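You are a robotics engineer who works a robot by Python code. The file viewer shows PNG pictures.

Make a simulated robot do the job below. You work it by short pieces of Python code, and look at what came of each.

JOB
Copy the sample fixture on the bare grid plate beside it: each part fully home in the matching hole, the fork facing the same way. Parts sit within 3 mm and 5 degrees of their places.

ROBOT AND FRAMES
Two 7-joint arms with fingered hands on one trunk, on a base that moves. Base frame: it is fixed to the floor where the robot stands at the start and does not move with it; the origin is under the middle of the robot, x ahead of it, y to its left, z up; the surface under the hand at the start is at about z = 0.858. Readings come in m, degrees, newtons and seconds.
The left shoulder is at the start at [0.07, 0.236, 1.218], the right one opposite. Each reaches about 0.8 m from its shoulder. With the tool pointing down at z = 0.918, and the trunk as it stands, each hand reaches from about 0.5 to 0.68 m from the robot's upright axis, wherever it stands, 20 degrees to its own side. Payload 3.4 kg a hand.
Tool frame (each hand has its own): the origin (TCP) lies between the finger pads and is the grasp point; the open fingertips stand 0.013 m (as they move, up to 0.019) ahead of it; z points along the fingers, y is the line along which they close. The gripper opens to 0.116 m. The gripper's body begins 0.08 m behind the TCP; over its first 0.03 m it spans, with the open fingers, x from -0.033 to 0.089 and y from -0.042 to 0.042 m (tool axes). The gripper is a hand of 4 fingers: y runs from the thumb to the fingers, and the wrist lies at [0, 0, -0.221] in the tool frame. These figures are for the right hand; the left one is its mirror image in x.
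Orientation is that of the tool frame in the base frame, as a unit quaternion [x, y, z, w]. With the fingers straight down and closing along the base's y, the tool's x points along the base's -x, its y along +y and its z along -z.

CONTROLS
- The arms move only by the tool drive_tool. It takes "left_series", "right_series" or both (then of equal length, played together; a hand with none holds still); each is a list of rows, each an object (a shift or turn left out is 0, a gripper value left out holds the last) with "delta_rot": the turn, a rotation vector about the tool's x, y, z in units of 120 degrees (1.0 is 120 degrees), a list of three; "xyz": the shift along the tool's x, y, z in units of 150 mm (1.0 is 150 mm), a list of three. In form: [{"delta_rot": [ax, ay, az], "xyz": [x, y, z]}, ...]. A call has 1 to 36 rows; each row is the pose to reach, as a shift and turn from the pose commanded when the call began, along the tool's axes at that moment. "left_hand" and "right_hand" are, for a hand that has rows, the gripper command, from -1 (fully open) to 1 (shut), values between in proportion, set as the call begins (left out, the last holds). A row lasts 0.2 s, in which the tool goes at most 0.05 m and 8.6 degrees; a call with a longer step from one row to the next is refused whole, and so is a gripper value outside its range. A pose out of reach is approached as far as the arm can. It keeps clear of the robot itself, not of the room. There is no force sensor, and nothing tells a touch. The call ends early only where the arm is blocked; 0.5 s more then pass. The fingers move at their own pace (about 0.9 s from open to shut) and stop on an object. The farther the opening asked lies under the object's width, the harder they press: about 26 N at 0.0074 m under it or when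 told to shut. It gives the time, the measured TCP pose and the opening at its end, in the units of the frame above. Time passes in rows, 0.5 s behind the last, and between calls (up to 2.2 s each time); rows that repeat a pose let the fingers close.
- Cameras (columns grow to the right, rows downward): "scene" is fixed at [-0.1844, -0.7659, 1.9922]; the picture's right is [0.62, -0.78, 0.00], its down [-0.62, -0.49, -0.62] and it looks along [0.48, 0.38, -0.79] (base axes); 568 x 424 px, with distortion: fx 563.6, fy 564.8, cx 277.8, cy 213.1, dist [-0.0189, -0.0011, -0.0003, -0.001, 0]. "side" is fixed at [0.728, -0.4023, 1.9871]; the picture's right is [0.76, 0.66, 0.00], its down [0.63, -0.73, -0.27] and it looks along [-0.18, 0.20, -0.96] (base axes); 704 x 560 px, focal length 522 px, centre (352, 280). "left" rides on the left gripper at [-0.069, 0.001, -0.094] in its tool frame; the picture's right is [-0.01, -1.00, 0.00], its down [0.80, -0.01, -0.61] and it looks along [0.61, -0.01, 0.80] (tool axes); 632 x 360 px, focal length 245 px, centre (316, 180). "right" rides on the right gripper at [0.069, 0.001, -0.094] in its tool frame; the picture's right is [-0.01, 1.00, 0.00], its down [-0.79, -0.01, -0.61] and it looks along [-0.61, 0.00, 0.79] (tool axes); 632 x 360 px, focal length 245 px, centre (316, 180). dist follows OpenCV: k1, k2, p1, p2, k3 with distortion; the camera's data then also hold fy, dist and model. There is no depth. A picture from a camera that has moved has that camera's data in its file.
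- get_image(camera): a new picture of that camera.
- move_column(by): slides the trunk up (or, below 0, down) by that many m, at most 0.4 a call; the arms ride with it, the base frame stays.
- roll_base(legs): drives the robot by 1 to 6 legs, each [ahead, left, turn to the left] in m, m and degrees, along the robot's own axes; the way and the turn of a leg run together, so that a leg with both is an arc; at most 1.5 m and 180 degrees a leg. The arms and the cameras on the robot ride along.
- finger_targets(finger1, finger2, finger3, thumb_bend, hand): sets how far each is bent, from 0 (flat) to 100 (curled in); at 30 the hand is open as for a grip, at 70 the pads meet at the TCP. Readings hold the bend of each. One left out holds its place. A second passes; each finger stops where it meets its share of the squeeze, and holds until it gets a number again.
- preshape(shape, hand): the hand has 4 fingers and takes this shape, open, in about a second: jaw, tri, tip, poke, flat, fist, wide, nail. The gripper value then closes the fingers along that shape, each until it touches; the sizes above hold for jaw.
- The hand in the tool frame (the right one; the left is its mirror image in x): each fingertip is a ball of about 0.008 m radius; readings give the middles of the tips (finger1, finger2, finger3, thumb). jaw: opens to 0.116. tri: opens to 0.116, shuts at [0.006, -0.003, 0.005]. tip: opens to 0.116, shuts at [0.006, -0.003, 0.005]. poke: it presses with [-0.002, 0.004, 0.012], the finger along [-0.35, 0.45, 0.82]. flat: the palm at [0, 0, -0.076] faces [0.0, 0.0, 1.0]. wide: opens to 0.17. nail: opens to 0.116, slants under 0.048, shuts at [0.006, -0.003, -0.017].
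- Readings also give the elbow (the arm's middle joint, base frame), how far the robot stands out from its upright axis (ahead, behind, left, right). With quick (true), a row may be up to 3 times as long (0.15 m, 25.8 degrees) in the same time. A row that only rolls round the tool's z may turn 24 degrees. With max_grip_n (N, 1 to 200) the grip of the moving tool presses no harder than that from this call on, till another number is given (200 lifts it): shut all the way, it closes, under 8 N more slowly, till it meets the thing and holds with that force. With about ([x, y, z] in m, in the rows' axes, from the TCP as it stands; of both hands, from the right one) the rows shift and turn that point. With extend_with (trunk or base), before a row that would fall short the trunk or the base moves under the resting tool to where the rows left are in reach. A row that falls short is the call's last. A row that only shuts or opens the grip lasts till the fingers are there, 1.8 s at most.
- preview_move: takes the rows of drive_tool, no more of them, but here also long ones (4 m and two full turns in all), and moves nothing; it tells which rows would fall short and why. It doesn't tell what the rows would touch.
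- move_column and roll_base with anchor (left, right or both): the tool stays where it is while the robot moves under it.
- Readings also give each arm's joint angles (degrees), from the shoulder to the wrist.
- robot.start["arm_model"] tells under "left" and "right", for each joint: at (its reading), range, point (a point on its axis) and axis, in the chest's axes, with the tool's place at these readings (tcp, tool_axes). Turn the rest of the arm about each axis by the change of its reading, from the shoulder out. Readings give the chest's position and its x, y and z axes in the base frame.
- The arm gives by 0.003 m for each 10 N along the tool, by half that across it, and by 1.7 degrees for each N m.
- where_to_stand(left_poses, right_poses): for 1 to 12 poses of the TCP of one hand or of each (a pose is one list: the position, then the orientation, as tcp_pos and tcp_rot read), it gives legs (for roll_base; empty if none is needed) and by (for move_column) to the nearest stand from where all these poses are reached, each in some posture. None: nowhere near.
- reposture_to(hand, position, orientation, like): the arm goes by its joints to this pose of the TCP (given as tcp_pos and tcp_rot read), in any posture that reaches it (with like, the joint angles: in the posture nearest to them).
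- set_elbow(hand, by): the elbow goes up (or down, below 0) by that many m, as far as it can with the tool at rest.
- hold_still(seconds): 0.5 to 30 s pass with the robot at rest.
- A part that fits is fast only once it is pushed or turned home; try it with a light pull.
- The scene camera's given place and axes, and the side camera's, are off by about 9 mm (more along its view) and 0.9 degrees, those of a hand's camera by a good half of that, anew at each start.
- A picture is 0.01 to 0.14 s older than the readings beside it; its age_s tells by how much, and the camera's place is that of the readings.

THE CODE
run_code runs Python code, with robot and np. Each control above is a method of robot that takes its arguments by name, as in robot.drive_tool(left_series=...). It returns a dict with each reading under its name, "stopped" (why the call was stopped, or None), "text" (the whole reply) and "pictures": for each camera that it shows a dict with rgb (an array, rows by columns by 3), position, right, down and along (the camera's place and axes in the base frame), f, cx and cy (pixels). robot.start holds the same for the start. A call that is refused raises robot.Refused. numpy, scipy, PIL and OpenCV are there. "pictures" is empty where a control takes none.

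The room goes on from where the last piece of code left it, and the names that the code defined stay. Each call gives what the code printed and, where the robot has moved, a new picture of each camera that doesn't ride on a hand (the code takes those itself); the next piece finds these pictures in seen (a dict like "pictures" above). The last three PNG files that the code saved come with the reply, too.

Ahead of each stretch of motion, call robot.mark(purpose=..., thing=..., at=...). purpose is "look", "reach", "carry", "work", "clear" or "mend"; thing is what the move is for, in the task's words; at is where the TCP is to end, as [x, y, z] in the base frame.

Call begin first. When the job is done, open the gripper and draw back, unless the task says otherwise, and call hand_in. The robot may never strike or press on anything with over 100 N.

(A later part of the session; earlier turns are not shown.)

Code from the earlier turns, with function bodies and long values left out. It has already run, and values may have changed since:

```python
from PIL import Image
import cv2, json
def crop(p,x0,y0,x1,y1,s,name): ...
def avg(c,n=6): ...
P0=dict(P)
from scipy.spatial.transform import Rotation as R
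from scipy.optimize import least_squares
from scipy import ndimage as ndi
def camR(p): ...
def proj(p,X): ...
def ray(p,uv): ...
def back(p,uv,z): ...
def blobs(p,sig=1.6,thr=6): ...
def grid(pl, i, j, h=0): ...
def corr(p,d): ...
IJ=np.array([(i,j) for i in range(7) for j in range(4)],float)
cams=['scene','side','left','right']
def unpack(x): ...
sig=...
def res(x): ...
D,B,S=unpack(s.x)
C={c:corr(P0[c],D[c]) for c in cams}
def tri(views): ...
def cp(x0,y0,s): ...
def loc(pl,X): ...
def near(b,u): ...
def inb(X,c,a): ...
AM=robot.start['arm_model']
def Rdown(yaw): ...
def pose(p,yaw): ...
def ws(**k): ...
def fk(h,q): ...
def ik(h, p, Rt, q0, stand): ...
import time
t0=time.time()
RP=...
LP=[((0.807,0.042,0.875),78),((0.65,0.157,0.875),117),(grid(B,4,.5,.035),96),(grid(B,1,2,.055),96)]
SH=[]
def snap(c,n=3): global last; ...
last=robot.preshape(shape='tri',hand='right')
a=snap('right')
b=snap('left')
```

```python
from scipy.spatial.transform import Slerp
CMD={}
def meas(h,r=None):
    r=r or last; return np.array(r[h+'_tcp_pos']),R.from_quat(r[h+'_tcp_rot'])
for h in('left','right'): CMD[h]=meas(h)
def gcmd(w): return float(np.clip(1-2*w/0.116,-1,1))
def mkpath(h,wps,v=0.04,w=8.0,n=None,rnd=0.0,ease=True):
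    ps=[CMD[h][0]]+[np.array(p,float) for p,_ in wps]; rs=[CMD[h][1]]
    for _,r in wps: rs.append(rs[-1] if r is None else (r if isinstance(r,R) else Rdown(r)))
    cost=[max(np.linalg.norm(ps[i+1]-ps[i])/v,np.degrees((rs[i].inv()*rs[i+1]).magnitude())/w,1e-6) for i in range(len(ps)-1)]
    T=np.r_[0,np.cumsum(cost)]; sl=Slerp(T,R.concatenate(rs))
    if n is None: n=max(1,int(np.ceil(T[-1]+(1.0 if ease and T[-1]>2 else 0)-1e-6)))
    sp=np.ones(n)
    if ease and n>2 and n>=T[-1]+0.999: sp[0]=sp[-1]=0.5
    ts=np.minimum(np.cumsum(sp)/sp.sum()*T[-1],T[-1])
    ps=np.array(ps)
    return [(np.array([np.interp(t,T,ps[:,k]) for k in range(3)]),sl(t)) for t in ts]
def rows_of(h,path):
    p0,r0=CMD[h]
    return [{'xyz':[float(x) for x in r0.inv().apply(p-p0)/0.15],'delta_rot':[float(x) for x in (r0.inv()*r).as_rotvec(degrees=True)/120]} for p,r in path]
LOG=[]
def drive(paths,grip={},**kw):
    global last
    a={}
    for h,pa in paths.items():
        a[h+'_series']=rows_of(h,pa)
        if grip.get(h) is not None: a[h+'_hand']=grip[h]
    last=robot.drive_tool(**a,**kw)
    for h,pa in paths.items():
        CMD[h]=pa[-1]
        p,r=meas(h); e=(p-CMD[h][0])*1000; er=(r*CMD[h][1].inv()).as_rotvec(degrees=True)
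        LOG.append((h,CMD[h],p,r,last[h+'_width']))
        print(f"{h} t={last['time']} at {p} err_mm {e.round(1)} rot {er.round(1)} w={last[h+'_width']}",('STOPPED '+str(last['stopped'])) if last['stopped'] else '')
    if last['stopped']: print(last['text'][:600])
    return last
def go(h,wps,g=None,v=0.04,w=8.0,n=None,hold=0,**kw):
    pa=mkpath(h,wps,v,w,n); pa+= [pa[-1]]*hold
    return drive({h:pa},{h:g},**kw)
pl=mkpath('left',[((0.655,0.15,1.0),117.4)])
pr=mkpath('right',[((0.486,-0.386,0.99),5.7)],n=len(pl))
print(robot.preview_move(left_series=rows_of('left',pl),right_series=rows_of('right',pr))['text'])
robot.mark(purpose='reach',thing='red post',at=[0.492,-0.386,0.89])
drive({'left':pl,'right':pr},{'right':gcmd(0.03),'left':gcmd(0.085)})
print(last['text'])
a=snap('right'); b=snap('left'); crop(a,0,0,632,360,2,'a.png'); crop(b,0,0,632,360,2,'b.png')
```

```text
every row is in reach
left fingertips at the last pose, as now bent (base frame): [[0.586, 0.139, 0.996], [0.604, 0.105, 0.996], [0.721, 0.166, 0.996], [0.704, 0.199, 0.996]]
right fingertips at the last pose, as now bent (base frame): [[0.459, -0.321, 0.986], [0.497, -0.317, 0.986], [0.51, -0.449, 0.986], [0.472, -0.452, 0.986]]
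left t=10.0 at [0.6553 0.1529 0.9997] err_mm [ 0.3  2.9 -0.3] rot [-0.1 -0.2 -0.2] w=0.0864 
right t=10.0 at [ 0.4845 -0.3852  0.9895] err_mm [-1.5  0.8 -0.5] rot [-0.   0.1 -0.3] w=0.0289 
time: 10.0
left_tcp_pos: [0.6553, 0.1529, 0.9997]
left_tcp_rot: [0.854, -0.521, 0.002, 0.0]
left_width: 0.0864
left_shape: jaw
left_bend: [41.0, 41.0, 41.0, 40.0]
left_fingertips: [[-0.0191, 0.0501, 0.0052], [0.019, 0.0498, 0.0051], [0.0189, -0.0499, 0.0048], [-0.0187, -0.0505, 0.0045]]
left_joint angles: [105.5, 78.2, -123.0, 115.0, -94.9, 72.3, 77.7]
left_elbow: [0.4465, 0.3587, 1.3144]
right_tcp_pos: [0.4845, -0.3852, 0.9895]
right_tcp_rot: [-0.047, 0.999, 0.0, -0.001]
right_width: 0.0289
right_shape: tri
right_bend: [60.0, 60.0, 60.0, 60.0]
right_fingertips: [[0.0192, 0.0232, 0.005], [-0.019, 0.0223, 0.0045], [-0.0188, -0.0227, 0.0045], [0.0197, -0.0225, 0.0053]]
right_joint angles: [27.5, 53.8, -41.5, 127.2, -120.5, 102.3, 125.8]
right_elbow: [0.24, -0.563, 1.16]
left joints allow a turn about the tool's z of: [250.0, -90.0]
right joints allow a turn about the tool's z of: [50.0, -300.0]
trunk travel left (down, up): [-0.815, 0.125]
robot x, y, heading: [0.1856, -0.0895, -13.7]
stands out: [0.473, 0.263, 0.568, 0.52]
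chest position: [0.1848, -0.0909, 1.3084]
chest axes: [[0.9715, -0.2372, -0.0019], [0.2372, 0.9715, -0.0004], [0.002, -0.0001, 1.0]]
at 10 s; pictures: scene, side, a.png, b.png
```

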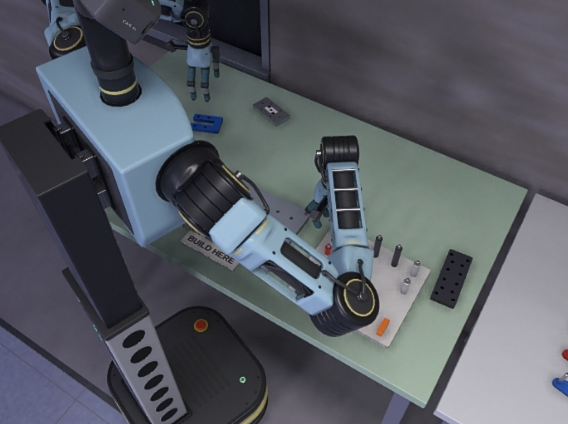

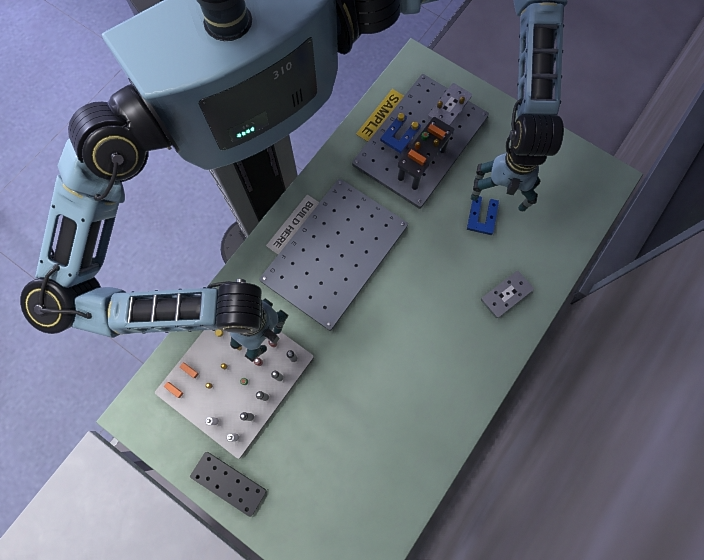

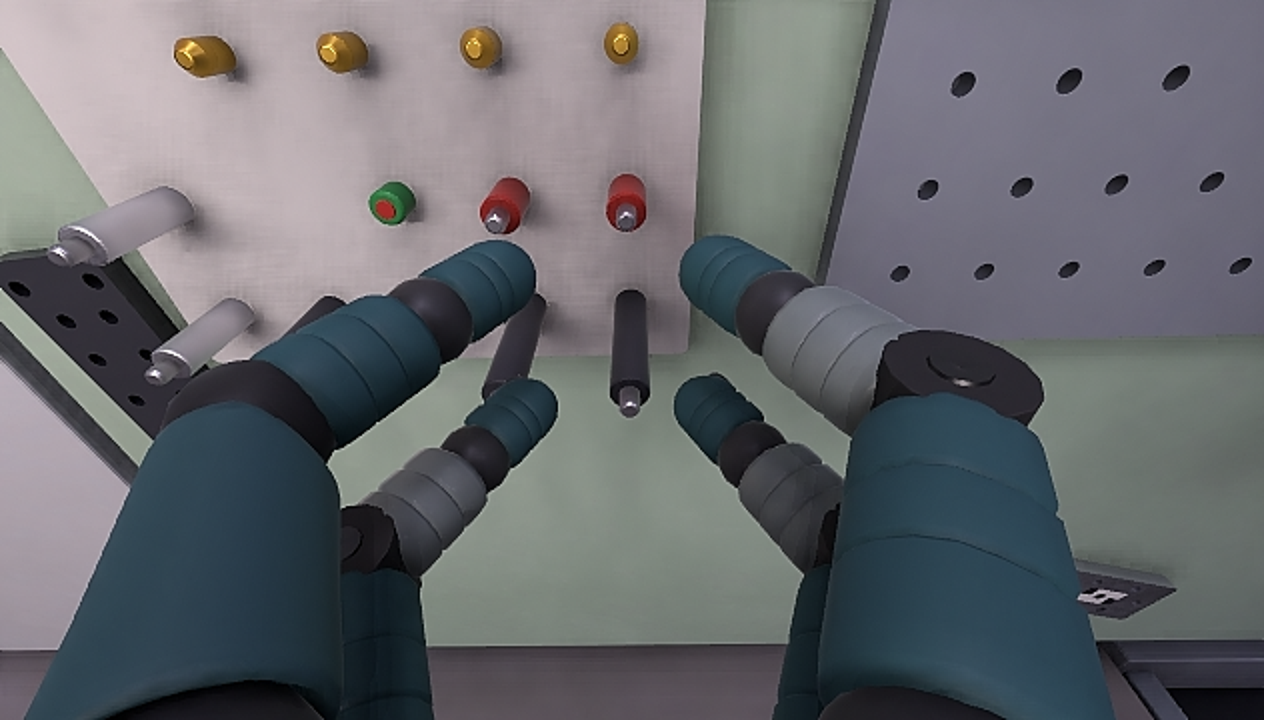

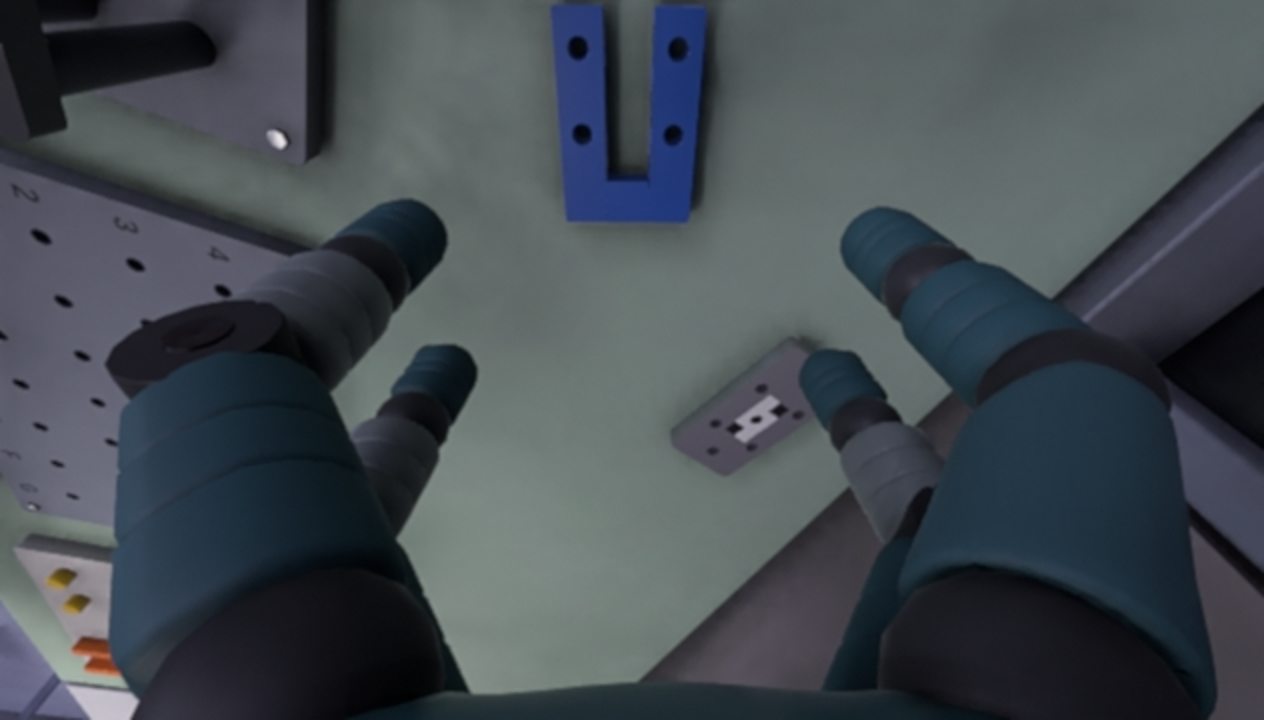

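```python
for i,p in enumerate(SH):
    p['id']=i
    if p['cam'] in('left','right') and 'tips' not in p: p['tips']=np.array(robot.start[p['cam']+'_fingertips'])
    if p['cam'] in('left','right'):
        print(i,p['cam'],p['rot'].inv().apply(p['position']-p['tcp']),(p['rot'].inv()*R.from_matrix(camR(p))).as_rotvec(degrees=True))
# nominal mounts
MN={}
for h in('left','right'):
    ps=[p for p in SH if p['cam']==h]
    MN[h]=(np.mean([p['rot'].inv().apply(p['position']-p['tcp']) for p in ps],0),R.concatenate([p['rot'].inv()*R.from_matrix(camR(p)) for p in ps]).mean())
def toolcam(h,d):
    Rm=MN[h][1].as_matrix()
    return corr({'position':MN[h][0],'right':Rm[:,0],'down':Rm[:,1],'along':Rm[:,2],'f':244.7,'cx':316.,'cy':180.},d)
def draw(p,cam,pts,box,s,name,col=(255,255,0),lines=[]):
    x0,y0,x1,y1=box
    im=np.array(Image.fromarray(p['rgb']).crop(box).resize((int((x1-x0)*s),int((y1-y0)*s)),Image.BICUBIC))
    f=lambda U:((np.array(U)+0.5-[x0,y0])*s)
    if len(pts):
        for u in f(proj(cam,pts) if np.shape(pts)[1]==3 else pts):
            if np.abs(u).max()<1e4: cv2.circle(im,tuple(int(v) for v in u.round()),2,col,-1)
    for L in lines: cv2.polylines(im,[(f(proj(cam,L))*16).round().astype(np.int32)],False,col,1,cv2.LINE_AA,4)
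    if name: Image.fromarray(im).save(name)
    return im
def sample(img,U):
    return np.stack([ndi.map_coordinates(img[...,k].astype(float),[U[...,1],U[...,0]],order=1,mode='nearest') for k in range(3)],-1)
def edge_along(img,u,n,L=4):
    t=np.arange(-L,L+.01,0.25); S_=sample(img,u[:,None]+t[None,:,None]*n[:,None])
    g=np.linalg.norm(ndi.gaussian_filter1d(S_,2.5,axis=1,order=1,mode='nearest'),axis=2)
    k=g[:,1:-1].argmax(1)+1; i=np.arange(len(u))
    d=0.5*(g[i,k-1]-g[i,k+1])/np.minimum(g[i,k-1]-2*g[i,k]+g[i,k+1],-1e-9)
    return u+n*(t[k]+0.25*np.clip(d,-1,1))[:,None],g[i,k]*4
seedtips={(3):[(938,272),(882,408),(350,415),(290,288)],(6):[(722,275),(706,407),(527,409),(497,280)],(2):[(322,245),(378,380),(898,387),(958,254)],(7):[(405,240),(445,376),(832,381),(882,247)]}
for i in (3,6,2,7):
    p=SH[i]; c=toolcam(p['cam'],np.zeros(6)); print(i,p['cam'],(proj(c,p['tips'])*2).round())
```

```text
2 left [-0.0695  0.0003 -0.0927] [-29.1182  29.5704 -86.9953]
3 right [ 0.0714  0.0008 -0.0948] [-29.2723 -29.4552  86.9543]
4 right [ 0.0689  0.0003 -0.0937] [-29.1834 -29.2756  87.0858]
5 left [-0.0679  0.0009 -0.0935] [-29.1993  29.4325 -87.0239]
6 right [ 0.07    0.0001 -0.0961] [-29.1923 -29.4203  86.9548]
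7 left [-0.0703  0.002  -0.0945] [-29.1722  29.4442 -87.1573]
3 right [[925. 269.]
 [877. 395.]
 [392. 398.]
 [336. 273.]]
6 right [[735. 270.]
 [715. 398.]
 [550. 399.]
 [532. 269.]]
2 left [[335. 266.]
 [386. 394.]
 [878. 402.]
 [930. 270.]]
7 left [[409. 267.]
 [447. 396.]
 [817. 399.]
 [861. 274.]]
at 10 s; pictures: none, as the robot has not moved
```

```python
HE={'right':np.array([0.005,-0.002,0.003,0,0,0.]),'left':np.array([0.001,0.005,0,0,0,0.])}
def sphere_outline(cam,X,r,ang):
    v=X-cam['position']; d=np.linalg.norm(v); v=v/d
    e1=cam['right']-v*(cam['right']@v); e1/=np.linalg.norm(e1); e2=np.cross(v,e1)
    al=np.arcsin(r/d)
    return cam['position']+d*np.cos(al)*(np.cos(al)*v+np.sin(al)*(np.cos(ang)[:,None]*e1+np.sin(ang)[:,None]*e2))
def tip_edges(p,cam,r=0.008,L=4):
    out=[]
    for k,X in enumerate(p['tips']):
        uc=proj(cam,X)[0]
        side=np.sign(uc[0]-316); op=abs(X[1])
        # direction of the link in the image
        base=X+np.array([0,np.sign(X[1])*np.interp(op,[0.02,0.066],[0.011,0.0]),-0.02])
        dl=proj(cam,base)[0]-uc; a0=np.arctan2(-dl[1],-dl[0])
        ang=a0+np.radians(np.arange(-70,71,10.))
        u=proj(cam,sphere_outline(cam,X,r,ang)); n=u-uc; n/=np.linalg.norm(n,axis=1)[:,None]
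        e,g=edge_along(p['rgb'],u,n,L)
        out+= [(k,ee) for ee,gg in zip(e,g) if gg>8]
    return out
def tipres(cam,tips,E,r):
    k=np.array([e[0] for e in E]); v=ray(cam,[e[1] for e in E]); w=tips[k]-cam['position']; d=np.linalg.norm(w,axis=1)
    return (np.arccos((v*w).sum(1)/d)-np.arcsin(r/d))*245
for h,ids in(('right',(3,6)),('left',(2,7))):
    # start from the hand-picked centres
    s=least_squares(lambda d:np.r_[np.concatenate([(proj(toolcam(h,d),SH[i]['tips'])-(np.array(seedtips[i])/2-.5)).ravel() for i in ids]),d/sig[h]*0.5],np.zeros(6),x_scale=.01)
    d=s.x; r=0.008
    for it in range(3):
        E={i:tip_edges(SH[i],toolcam(h,d),r,5 if it==0 else 3) for i in ids}
        s=least_squares(lambda x:np.r_[np.concatenate([tipres(toolcam(h,x[:6]),SH[i]['tips'],E[i],x[6]) for i in ids]),x[:6]/sig[h]],np.r_[d,r],x_scale=.01,loss='soft_l1')
        d=s.x[:6]; r=s.x[6]
    print(h,d,r,np.std(s.fun[:-6]),toolcam(h,d)['position']); HE[h]=d
    ims=[draw(SH[i],toolcam(h,d),np.array([e[1] for e in E[i]]),(100,90,520,240),3,None,lines=[sphere_outline(toolcam(h,d),X,r,np.linspace(0,6.29,40)) for X in SH[i]['tips']]) for i in ids]
    Image.fromarray(np.vstack(ims)).save('a.png' if h=='right' else 'b.png')
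```

```text
right [ 0.0075 -0.0024  0.0074 -0.0047 -0.0201  0.0095] 0.007700840507430804 0.9173173074417312 [ 0.0675  0.0078 -0.0875]
left [-0.0023  0.0039  0.0045 -0.016   0.0051 -0.0011] 0.007679123983834504 0.710534819001446 [-0.0634  0.0033 -0.0924]
at 10 s; pictures: a.png, b.png
```

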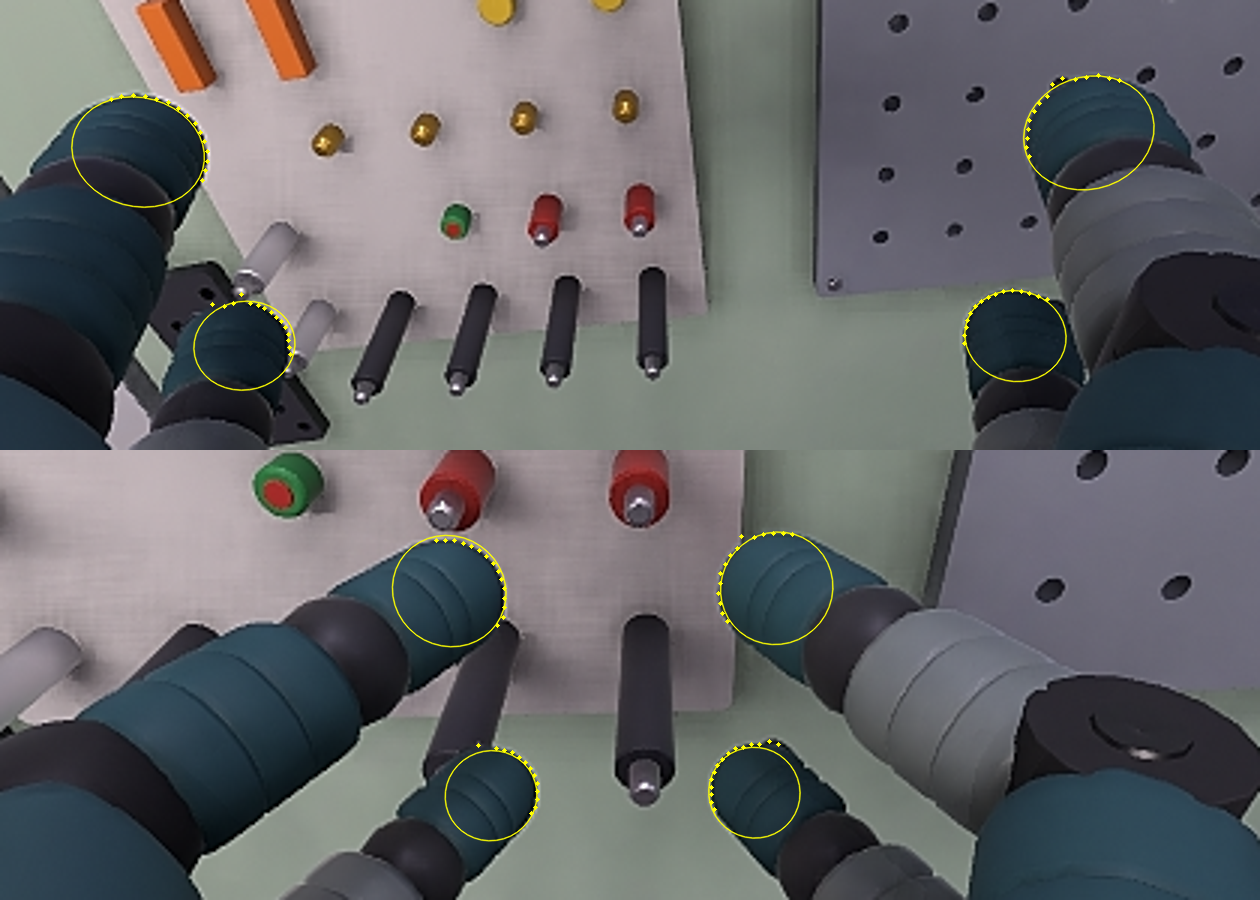

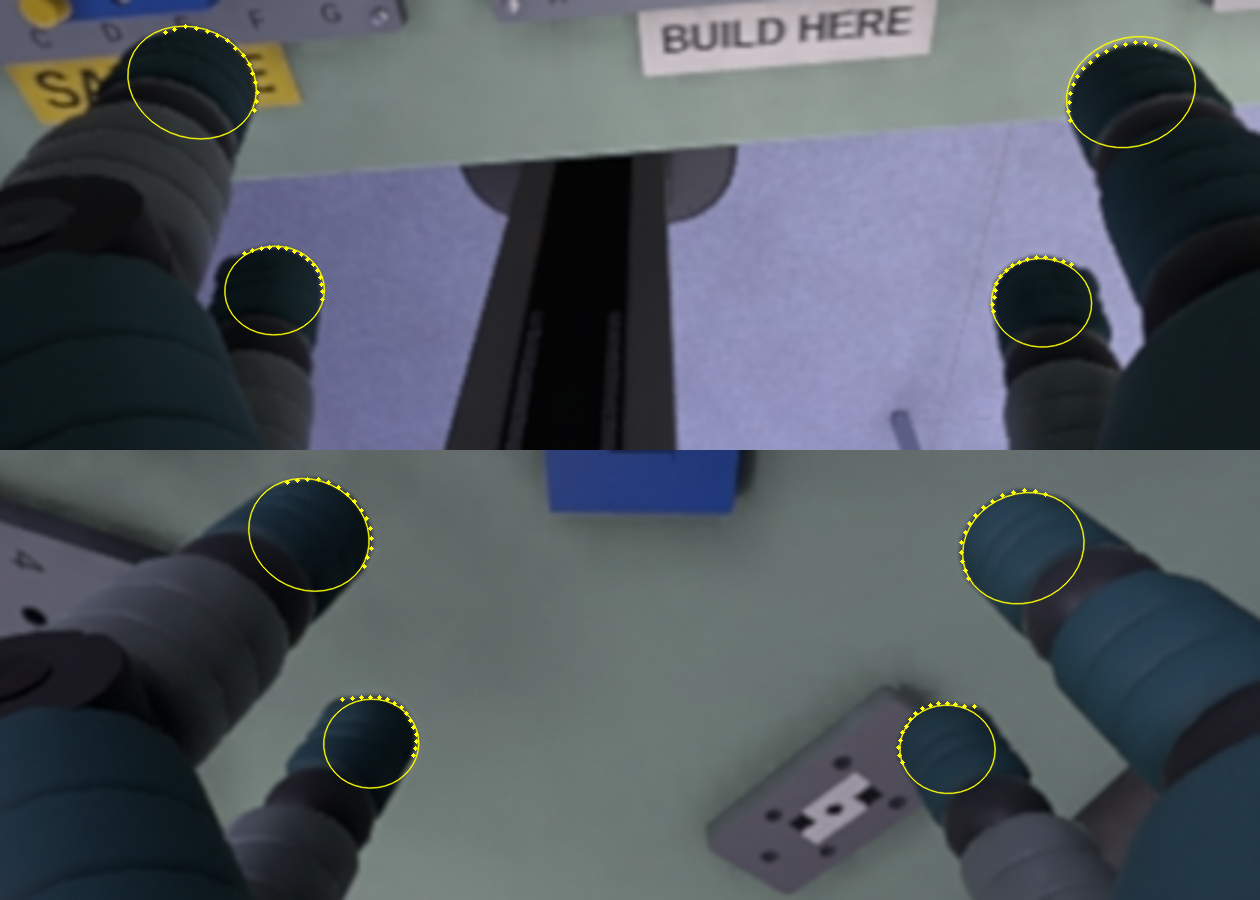

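```python
def tool2world(tc,pos,rot):
    q=dict(tc); q['position']=pos+rot.apply(tc['position'])
    for k in('right','down','along'): q[k]=rot.apply(tc[k])
    return q
def toolread(p):
    # mean of the two readings (TCP and camera place)
    h=p['cam']; r2=R.from_matrix(camR(p))*MN[h][1].inv(); r=R.concatenate([r2,p['rot']]).mean()
    return (p['tcp']+p['position']-r.apply(MN[h][0]))/2,r
def toolof(p,e=None):
    if 'tr' not in p: p['tr']=toolread(p)
    e=p.get('e',np.zeros(6)) if e is None else e
    return p['tr'][0]+e[:3],R.from_rotvec(e[3:])*p['tr'][1]
def camof(p,e=None,he=None):
    h=p['cam']
    if h in('left','right'): return tool2world(toolcam(h,HE[h] if he is None else he),*toolof(p,e))
    return corr(p,D[h] if he is None else he)
def circ(X,r,n=24,Rm=None):
    a=np.arange(n)*2*np.pi/n; c=r*np.c_[np.cos(a),np.sin(a),0*a]
    return np.array(X)+(c if Rm is None else Rm.apply(c))
def find_hole(p,cam,X,r=0.004,search=6,dark=0.8):
    u0=proj(cam,X)[0]; Hh,Ww=p['rgb'].shape[:2]
    if (np.array(X)-cam['position'])@cam['along']<0.02: return None
    U=proj(cam,circ(X,r))-u0; rad=np.linalg.norm(U,axis=1)
    if not(rad.max()+2<u0[0]<Ww-rad.max()-3 and rad.max()+2<u0[1]<Hh-rad.max()-3): return None
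    if 'g' not in p: p['g']=p['rgb'].astype(float).mean(2)
    g=p['g']; f=lambda V:ndi.map_coordinates(g,[V[...,1],V[...,0]],order=1,mode='nearest')
    t=np.arange(-search,search+.1,0.5); O=np.stack(np.meshgrid(t,t),-1).reshape(-1,2)+u0
    nn=U/rad[:,None]; m=max(1.3,0.25*rad.mean())
    out=f(O[:,None]+(U+nn*m)[None]); inn=f(O[:,None]+(U-nn*np.minimum(m,rad*0.8)[:,None])[None])
    sc=np.percentile((out-inn)/(out+5),25,axis=1)+np.mean((out-inn)/(out+5),axis=1); k=sc.argmax()
    if sc[k]<2*(1-dark) or out[k].std()>0.2*out[k].mean(): return None
    u=O[k]
    for it in range(2):
        e,gr=edge_along(p['rgb'],u+U,nn,min(2.0,max(1.25,rad.min()*0.6)))
        d=((e-u-U)*nn).sum(1); A=np.c_[nn,rad/rad.mean()]
        w=np.ones(len(d))
        for _ in range(3):
            x=np.linalg.lstsq(A*w[:,None],d*w,rcond=None)[0]; rr=d-A@x; w=1/np.sqrt(1+(rr/0.3)**2)
        u=u+x[:2]
    if np.median(np.abs(rr))>0.35: return None
    return u,r*(1+x[2]/rad.mean())
def plate_obs(p,search=5,keys='BS'):
    cam=camof(p); o=[]
    for k in keys:
        pl=B if k=='B' else S
        for ij in IJ:
            f=find_hole(p,cam,grid(pl,*ij),search=search)
            if f: o.append((k,ij,f[0],f[1]))
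    return o
for p in SH:
    if p['cam'] in('left','right'):
        p['holes']=plate_obs(p,8)
        print(p['id'],p['cam'],len(p['holes']),np.median([o[3] for o in p['holes']]))
    else: p['holes']=plate_obs(p,2); print(p['id'],len(p['holes']))
Image.fromarray(np.vstack([np.hstack([draw(SH[i],camof(SH[i]),np.array([o[2] for o in SH[i]['holes']]),(0,0,632,360),1,None) for i in r]) for r in((2,3),(5,4),(7,6))])).save('a.png')
```

```text
0 37
1 43
2 left 24 0.003587205388597134
3 right 23 0.004153948629904896
4 right 4 0.004140861263241603
5 left 29 0.003392134589204404
6 right 12 0.004280668750272283
7 left 11 0.0037364067729807465
at 10 s; pictures: a.png
```

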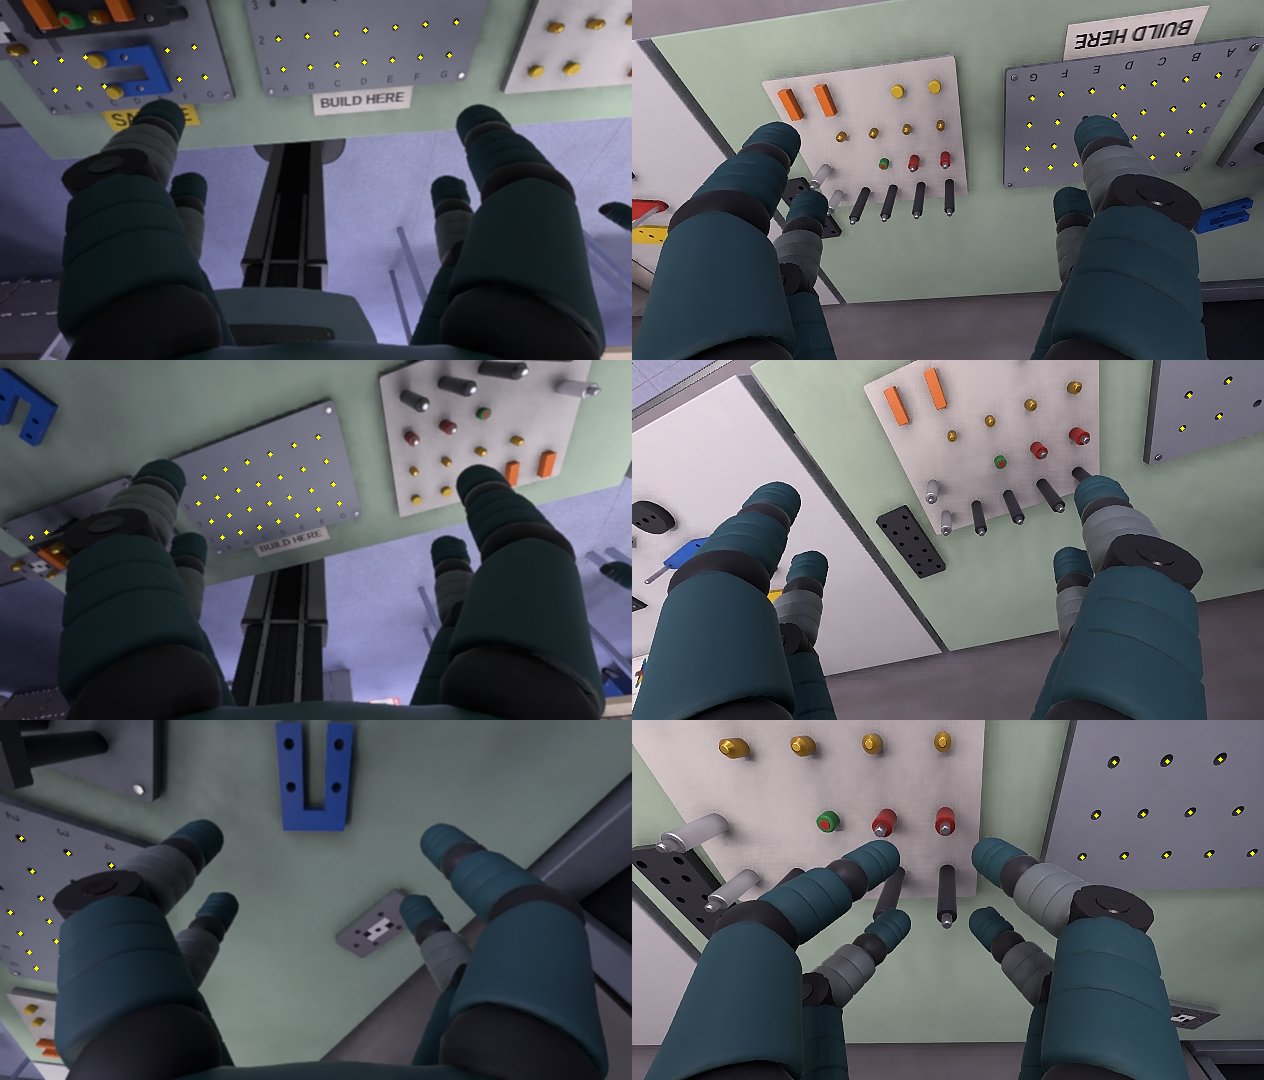

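```python
for i in(2,3,6,7): SH[i]['tipE']=tip_edges(SH[i],toolcam(SH[i]['cam'],HE[SH[i]['cam']]),0.0077,3)
ES=np.array([.0007]*3+[.0018]*3)
def holeres(p,cam,B_,S_,sg=0.15):
    o=p['holes']
    if not o: return np.zeros(0)
    X=np.array([grid(B_ if k[0]=='B' else S_,*k[1]) for k in o]); return ((proj(cam,X)-np.array([k[2] for k in o]))/sg).ravel()
def BA(ids):
    global B,S
    ps=[SH[i] for i in ids]; hp=[p for p in ps if p['cam'] in HE]
    def un(x): return {'scene':x[0:6],'side':x[6:12],'left':x[12:18],'right':x[18:24]},x[24:28],np.r_[x[28:30],x[26],x[30]],{p['id']:x[31+6*k:37+6*k] for k,p in enumerate(hp)}
    def f(x):
        d,B_,S_,E=un(x); r=[d[c]/np.array(sig[c])/1.2 for c in cams]
        for p in ps:
            cam=camof(p,E.get(p['id']),d[p['cam']]); r.append(holeres(p,cam,B_,S_))
            if p['id'] in E: r.append(E[p['id']]/ES)
            if 'tipE' in p: r.append(tipres(toolcam(p['cam'],d[p['cam']]),p['tips'],p['tipE'],0.0077)/3.0)
        return np.concatenate(r)
    x0=np.r_[D['scene'],D['side'],HE['left'],HE['right'],B,S[[0,1,3]],np.concatenate([p.get('e',np.zeros(6)) for p in hp])]
    s=least_squares(f,x0,x_scale=.001,loss='soft_l1',f_scale=2)
    d,B,S,E=un(s.x); D['scene'],D['side'],HE['left'],HE['right']=d['scene'],d['side'],d['left'],d['right']
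    cov=np.sqrt(np.diag(np.linalg.inv(s.jac.T@s.jac)))
    for p in hp: p['e']=E[p['id']]
    print(d,'\nB',B,'sd',cov[24:28],'S',S,'\nsdHE',cov[18:24])
    for p in ps: print(p['id'],p['cam'],np.round(np.median(np.abs(holeres(p,camof(p),B,S,1))),2) if p['holes'] else '-',(p.get('e',np.zeros(6))*1000).round(1))
BA(range(8))
print(toolcam('right',HE['right'])['position'],toolcam('left',HE['left'])['position'])
```

```text
{'scene': array([ 0.0011,  0.0006, -0.0007,  0.0024,  0.001 ,  0.0085]), 'side': array([-0.0014,  0.0028, -0.0078,  0.0031,  0.003 , -0.0059]), 'left': array([-0.0021,  0.0052,  0.0045, -0.005 ,  0.0051, -0.0046]), 'right': array([ 0.0062, -0.0014,  0.0077,  0.0043, -0.0102,  0.0085])} 
B [ 0.3742 -0.0229  0.8639  0.1003] sd [0.0005 0.0004 0.0005 0.0014] S [0.338  0.335  0.8639 0.101 ] 
sdHE [0.0003 0.0003 0.0005 0.0016 0.0015 0.0015]
0 scene 0.06 [0. 0. 0. 0. 0. 0.]
1 side 0.04 [0. 0. 0. 0. 0. 0.]
2 left 0.05 [-0.1 -0.5  0.6  0.5  0.2  0. ]
3 right 0.04 [-0.4  0.3 -0.4  0.4  0.6 -0.3]
4 right 0.04 [-0.2 -0.1  0.1  0.2  0.5  0.3]
5 left 0.06 [-0.5  0.5 -0.  -0.1  0.3 -0. ]
6 right 0.02 [ 0.9 -0.3 -0.5 -0.7 -0.7 -0. ]
7 left 0.05 [ 0.4  0.1  0.2  0.6 -0.   1. ]
[ 0.0665  0.0066 -0.0878] [-0.0623  0.0031 -0.0932]
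at 10 s; pictures: none, as the robot has not moved
```

```python
def model_pts(prof,X,Rm=None,n=48):
    pts=np.concatenate([circ((0,0,z),r,n) for z,r in prof])
    return np.array(X)+(pts if Rm is None else Rm.apply(pts))
def hull_samples(U,step=1.5):
    h=cv2.convexHull(U.astype(np.float32))[:,0].astype(float); h=np.r_[h,h[:1]]
    s=np.r_[0,np.cumsum(np.linalg.norm(np.diff(h,axis=0),axis=1))]; t=np.arange(0,s[-1],step)
    f=lambda t:np.c_[np.interp(t%s[-1],s,h[:,0]),np.interp(t%s[-1],s,h[:,1])]
    u=f(t); d=f(t+0.4)-f(t-0.4); n=np.c_[d[:,1],-d[:,0]]; n/=np.linalg.norm(n,axis=1)[:,None]
    if ((u-u.mean(0))*n).sum()<0: n=-n
    return u,n
def isteal(c): return (c[...,1]>1.25*c[...,0]+2)&(c[...,2]>1.3*c[...,0]+2)&(c[...,2]>0.9*c[...,1])&(c[...,2]<1.7*c[...,1])
KIND={'red':lambda c:(c[...,0]>1.7*c[...,1])&(c[...,0]>1.5*c[...,2]),
 'yellow':lambda c:(c[...,0]>1.6*c[...,2])&(c[...,1]>1.3*c[...,2]),'brass':lambda c:(c[...,0]>1.5*c[...,2])&(c[...,1]>1.1*c[...,2]),
 'green':lambda c:(c[...,1]>1.4*c[...,0])&(c[...,1]>1.2*c[...,2]),'black':lambda c:(c.max(-1)<85)&~isteal(c),'silver':lambda c:~isteal(c)&(c.max(-1)>50),
 'orange':lambda c:(c[...,0]>1.5*c[...,1])&(c[...,1]>1.1*c[...,2]),'blue':lambda c:(c[...,2]>1.7*c[...,1])&(c[...,2]>2*c[...,0]),'any':lambda c:~isteal(c)}
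def sil_edges(p,cam,pts,kind,L=3,gmin=5):
    u,n=hull_samples(proj(cam,pts)); Hh,Ww=p['rgb'].shape[:2]
    e,g=edge_along(p['rgb'],u,n,L); ci=sample(p['rgb'],e-1.8*n); co=sample(p['rgb'],e+1.8*n)
    ok=(g>gmin)&KIND[kind](ci)&~isteal(co)&(e[:,0]>2)&(e[:,0]<Ww-3)&(e[:,1]>2)&(e[:,1]<Hh-3)
    if kind not in('silver','any','black'): ok&=~KIND[kind](co)
    return e[ok],n[ok]
def silres(cam,pts,E):
    e,n=E
    if len(e)==0: return np.zeros(0)
    return (e*n).sum(1)-(proj(cam,pts)@n.T).max(0)
def tray(t,a,b):
    c,s=np.cos(t[3]),np.sin(t[3]); u=0.055*a; v=-0.05*b
    return np.array([t[0]+c*u-s*v,t[1]+s*u+c*v,t[2]])
PROF={'red':lambda q:[(0,q[0]),(q[1],q[0])],'black':lambda q:[(0,q[0]),(q[1],q[0])],'silver':lambda q:[(0,q[0]),(q[1],q[0])],
 'yellow':lambda q:[(0,q[0]),(q[1]-.001,q[0]),(q[1],q[0]-.001)],'green':lambda q:[(0,q[0]),(q[1]-.001,q[0]),(q[1],q[0]-.001)],'brass':lambda q:[(0,q[0]),(q[1]-.005,q[0]),(q[1],q[0]-.003)]}
DIM={'red':[.008,.025],'black':[.007,.07],'silver':[.008,.045],'yellow':[.008,.01],'green':[.007,.014],'brass':[.006,.016]}
SLOT={'r1':('red',2,0),'r2':('red',2,1),'g':('green',2,2),'y1':('yellow',0,0),'y2':('yellow',0,1),'s1':('silver',3,4),'s2':('silver',2,4)}
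for k in range(4): SLOT['k%d'%(k+1)]=('black',3,k); SLOT['b%d'%(k+1)]=('brass',1,k)
TR=np.array([0.379,-0.394,0.864,0.1003]); kinds=list(DIM)
ids=[3,4,6]
for it in range(4):
    E=[(i,k,sil_edges(SH[i],camof(SH[i]),model_pts(PROF[s_[0]](DIM[s_[0]]),tray(TR,*s_[1:])),s_[0],[4,3,2,1.5][it])) for i in ids for k,s_ in SLOT.items()]
    CM={i:camof(SH[i]) for i in ids}
    def f(x):
        dm={k:x[4+2*j:6+2*j] for j,k in enumerate(kinds)}
        return np.concatenate([silres(CM[i],model_pts(PROF[SLOT[k][0]](dm[SLOT[k][0]]),tray(x[:4],*SLOT[k][1:])),e) for i,k,e in E])
    s=least_squares(f,np.r_[TR,np.concatenate([DIM[k] for k in kinds])],x_scale=.001,loss='cauchy',f_scale=0.4)
    TR=s.x[:4]; DIM={k:s.x[4+2*j:6+2*j] for j,k in enumerate(kinds)}
print(TR,DIM,np.median(np.abs(s.fun)))
def outline(cam,pts):
    U=proj(cam,pts); h=cv2.convexHull(U.astype(np.float32),returnPoints=False)[:,0]; return pts[np.r_[h,h[0]]]
c=camof(SH[6]); draw(SH[6],c,[],(150,0,360,220),6,'a.png',lines=[outline(c,model_pts(PROF[s_[0]](DIM[s_[0]]),tray(TR,*s_[1:]))) for s_ in SLOT.values()])
c=camof(SH[4]); draw(SH[4],c,[],(240,0,480,190),5,'b.png',lines=[outline(c,model_pts(PROF[s_[0]](DIM[s_[0]]),tray(TR,*s_[1:]))) for s_ in SLOT.values()])
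```

```text
[ 0.3789 -0.3943  0.8644  0.0995] {'red': array([0.0078, 0.0242]), 'black': array([0.0077, 0.0694]), 'silver': array([0.008 , 0.0443]), 'yellow': array([0.0077, 0.0124]), 'green': array([0.0074, 0.0129]), 'brass': array([0.0059, 0.0176])} 0.13019819072644623
at 10 s; pictures: a.png, b.png
```

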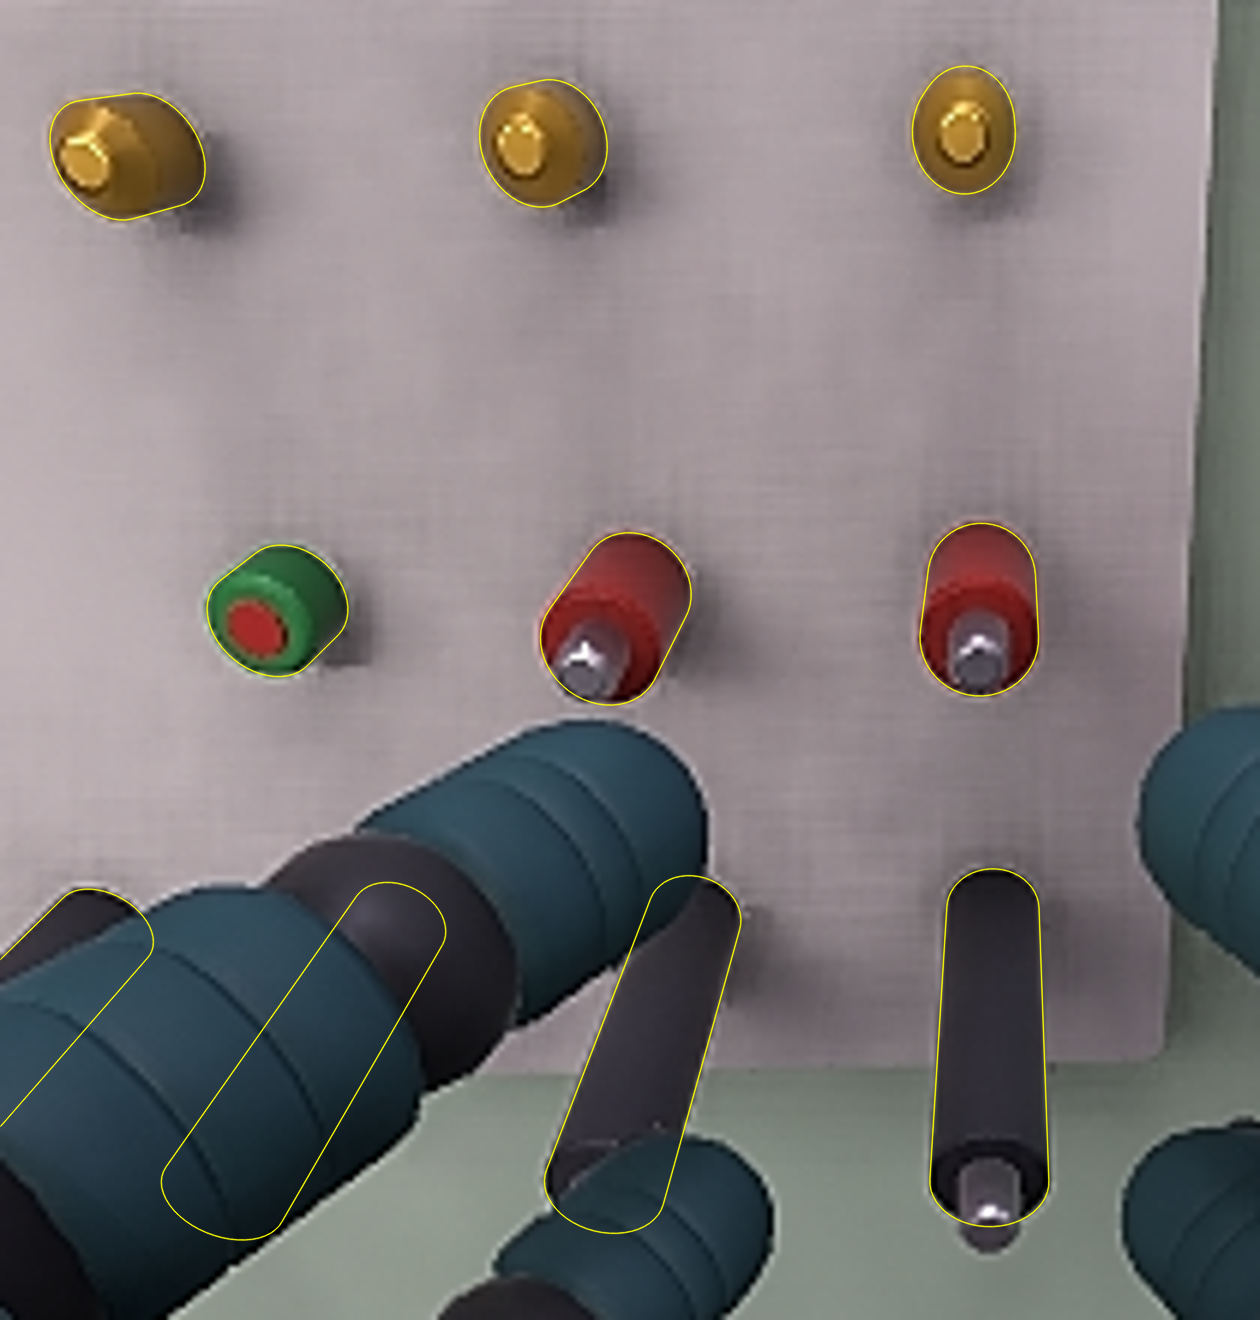

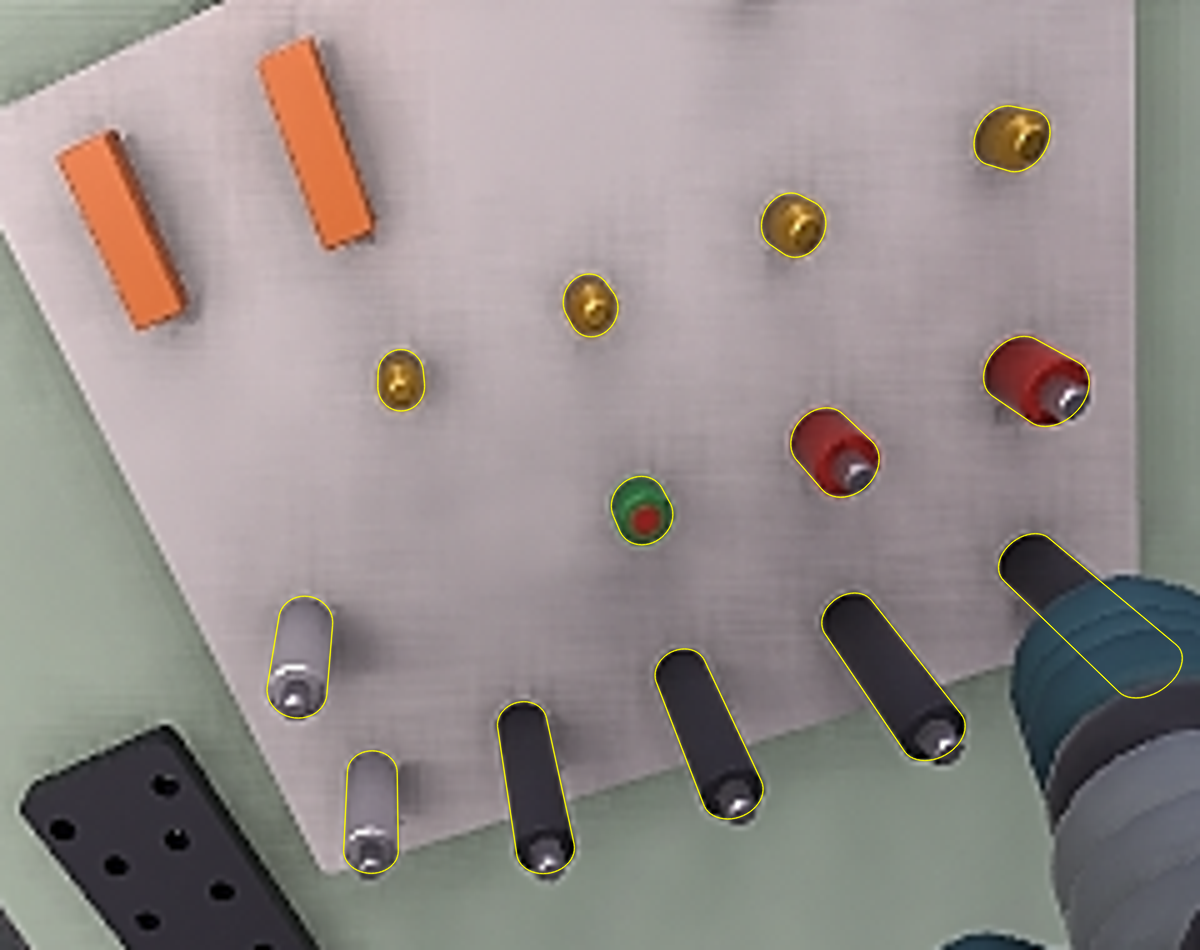

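```python
tc=toolcam('right',HE['right'])
def onx(u,x,tc=tc):
    v=ray(tc,np.array(u)/2-.5); return tc['position']+v*((x-tc['position'][0])/v[:,0])[:,None]
print('front',onx([(780,312),(432,318),(250,435),(832,289),(880,312),(370,297),(290,325),(735,237),(790,272)],0.019)*1000)
print('disc',onx([(960,365)],0.03)*1000)
print('rear',onx([(750,454),(477,456),(385,545),(850,540),(800,444),(840,478),(322,700),(430,700)],-0.019)*1000)
print('open',onx([(1047,385)],0.03)*1000,onx([(885,445),(350,455)],-0.019)*1000)
print(tray(TR,2,0))
```

```text
front [[ 19.      32.3263 -10.9465]
 [ 19.     -31.7886 -10.9158]
 [ 19.     -47.12   -40.5121]
 [ 19.      44.42    -2.744 ]
 [ 19.      50.2639 -11.5479]
 [ 19.     -46.966   -2.5887]
 [ 19.     -57.4515 -12.4833]
 [ 19.      29.7307  23.3606]
 [ 19.      38.1231   4.7797]]
disc [[ 30.      44.7703 -41.4519]]
rear [[-19.      31.484  -11.0172]
 [-19.     -31.6968 -10.5176]
 [-19.     -43.9434 -33.2812]
 [-19.      46.5477 -33.2761]
 [-19.      43.6971  -8.132 ]
 [-19.      49.6361 -18.2502]
 [-19.     -42.9149 -59.5439]
 [-19.     -26.2572 -59.6303]]
open [[ 30.      52.4455 -45.3518]] [[-19.      63.1842  -8.8062]
 [-19.     -61.8776  -9.6799]]
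[ 0.4884 -0.3834  0.8644]
at 10 s; pictures: none, as the robot has not moved
```

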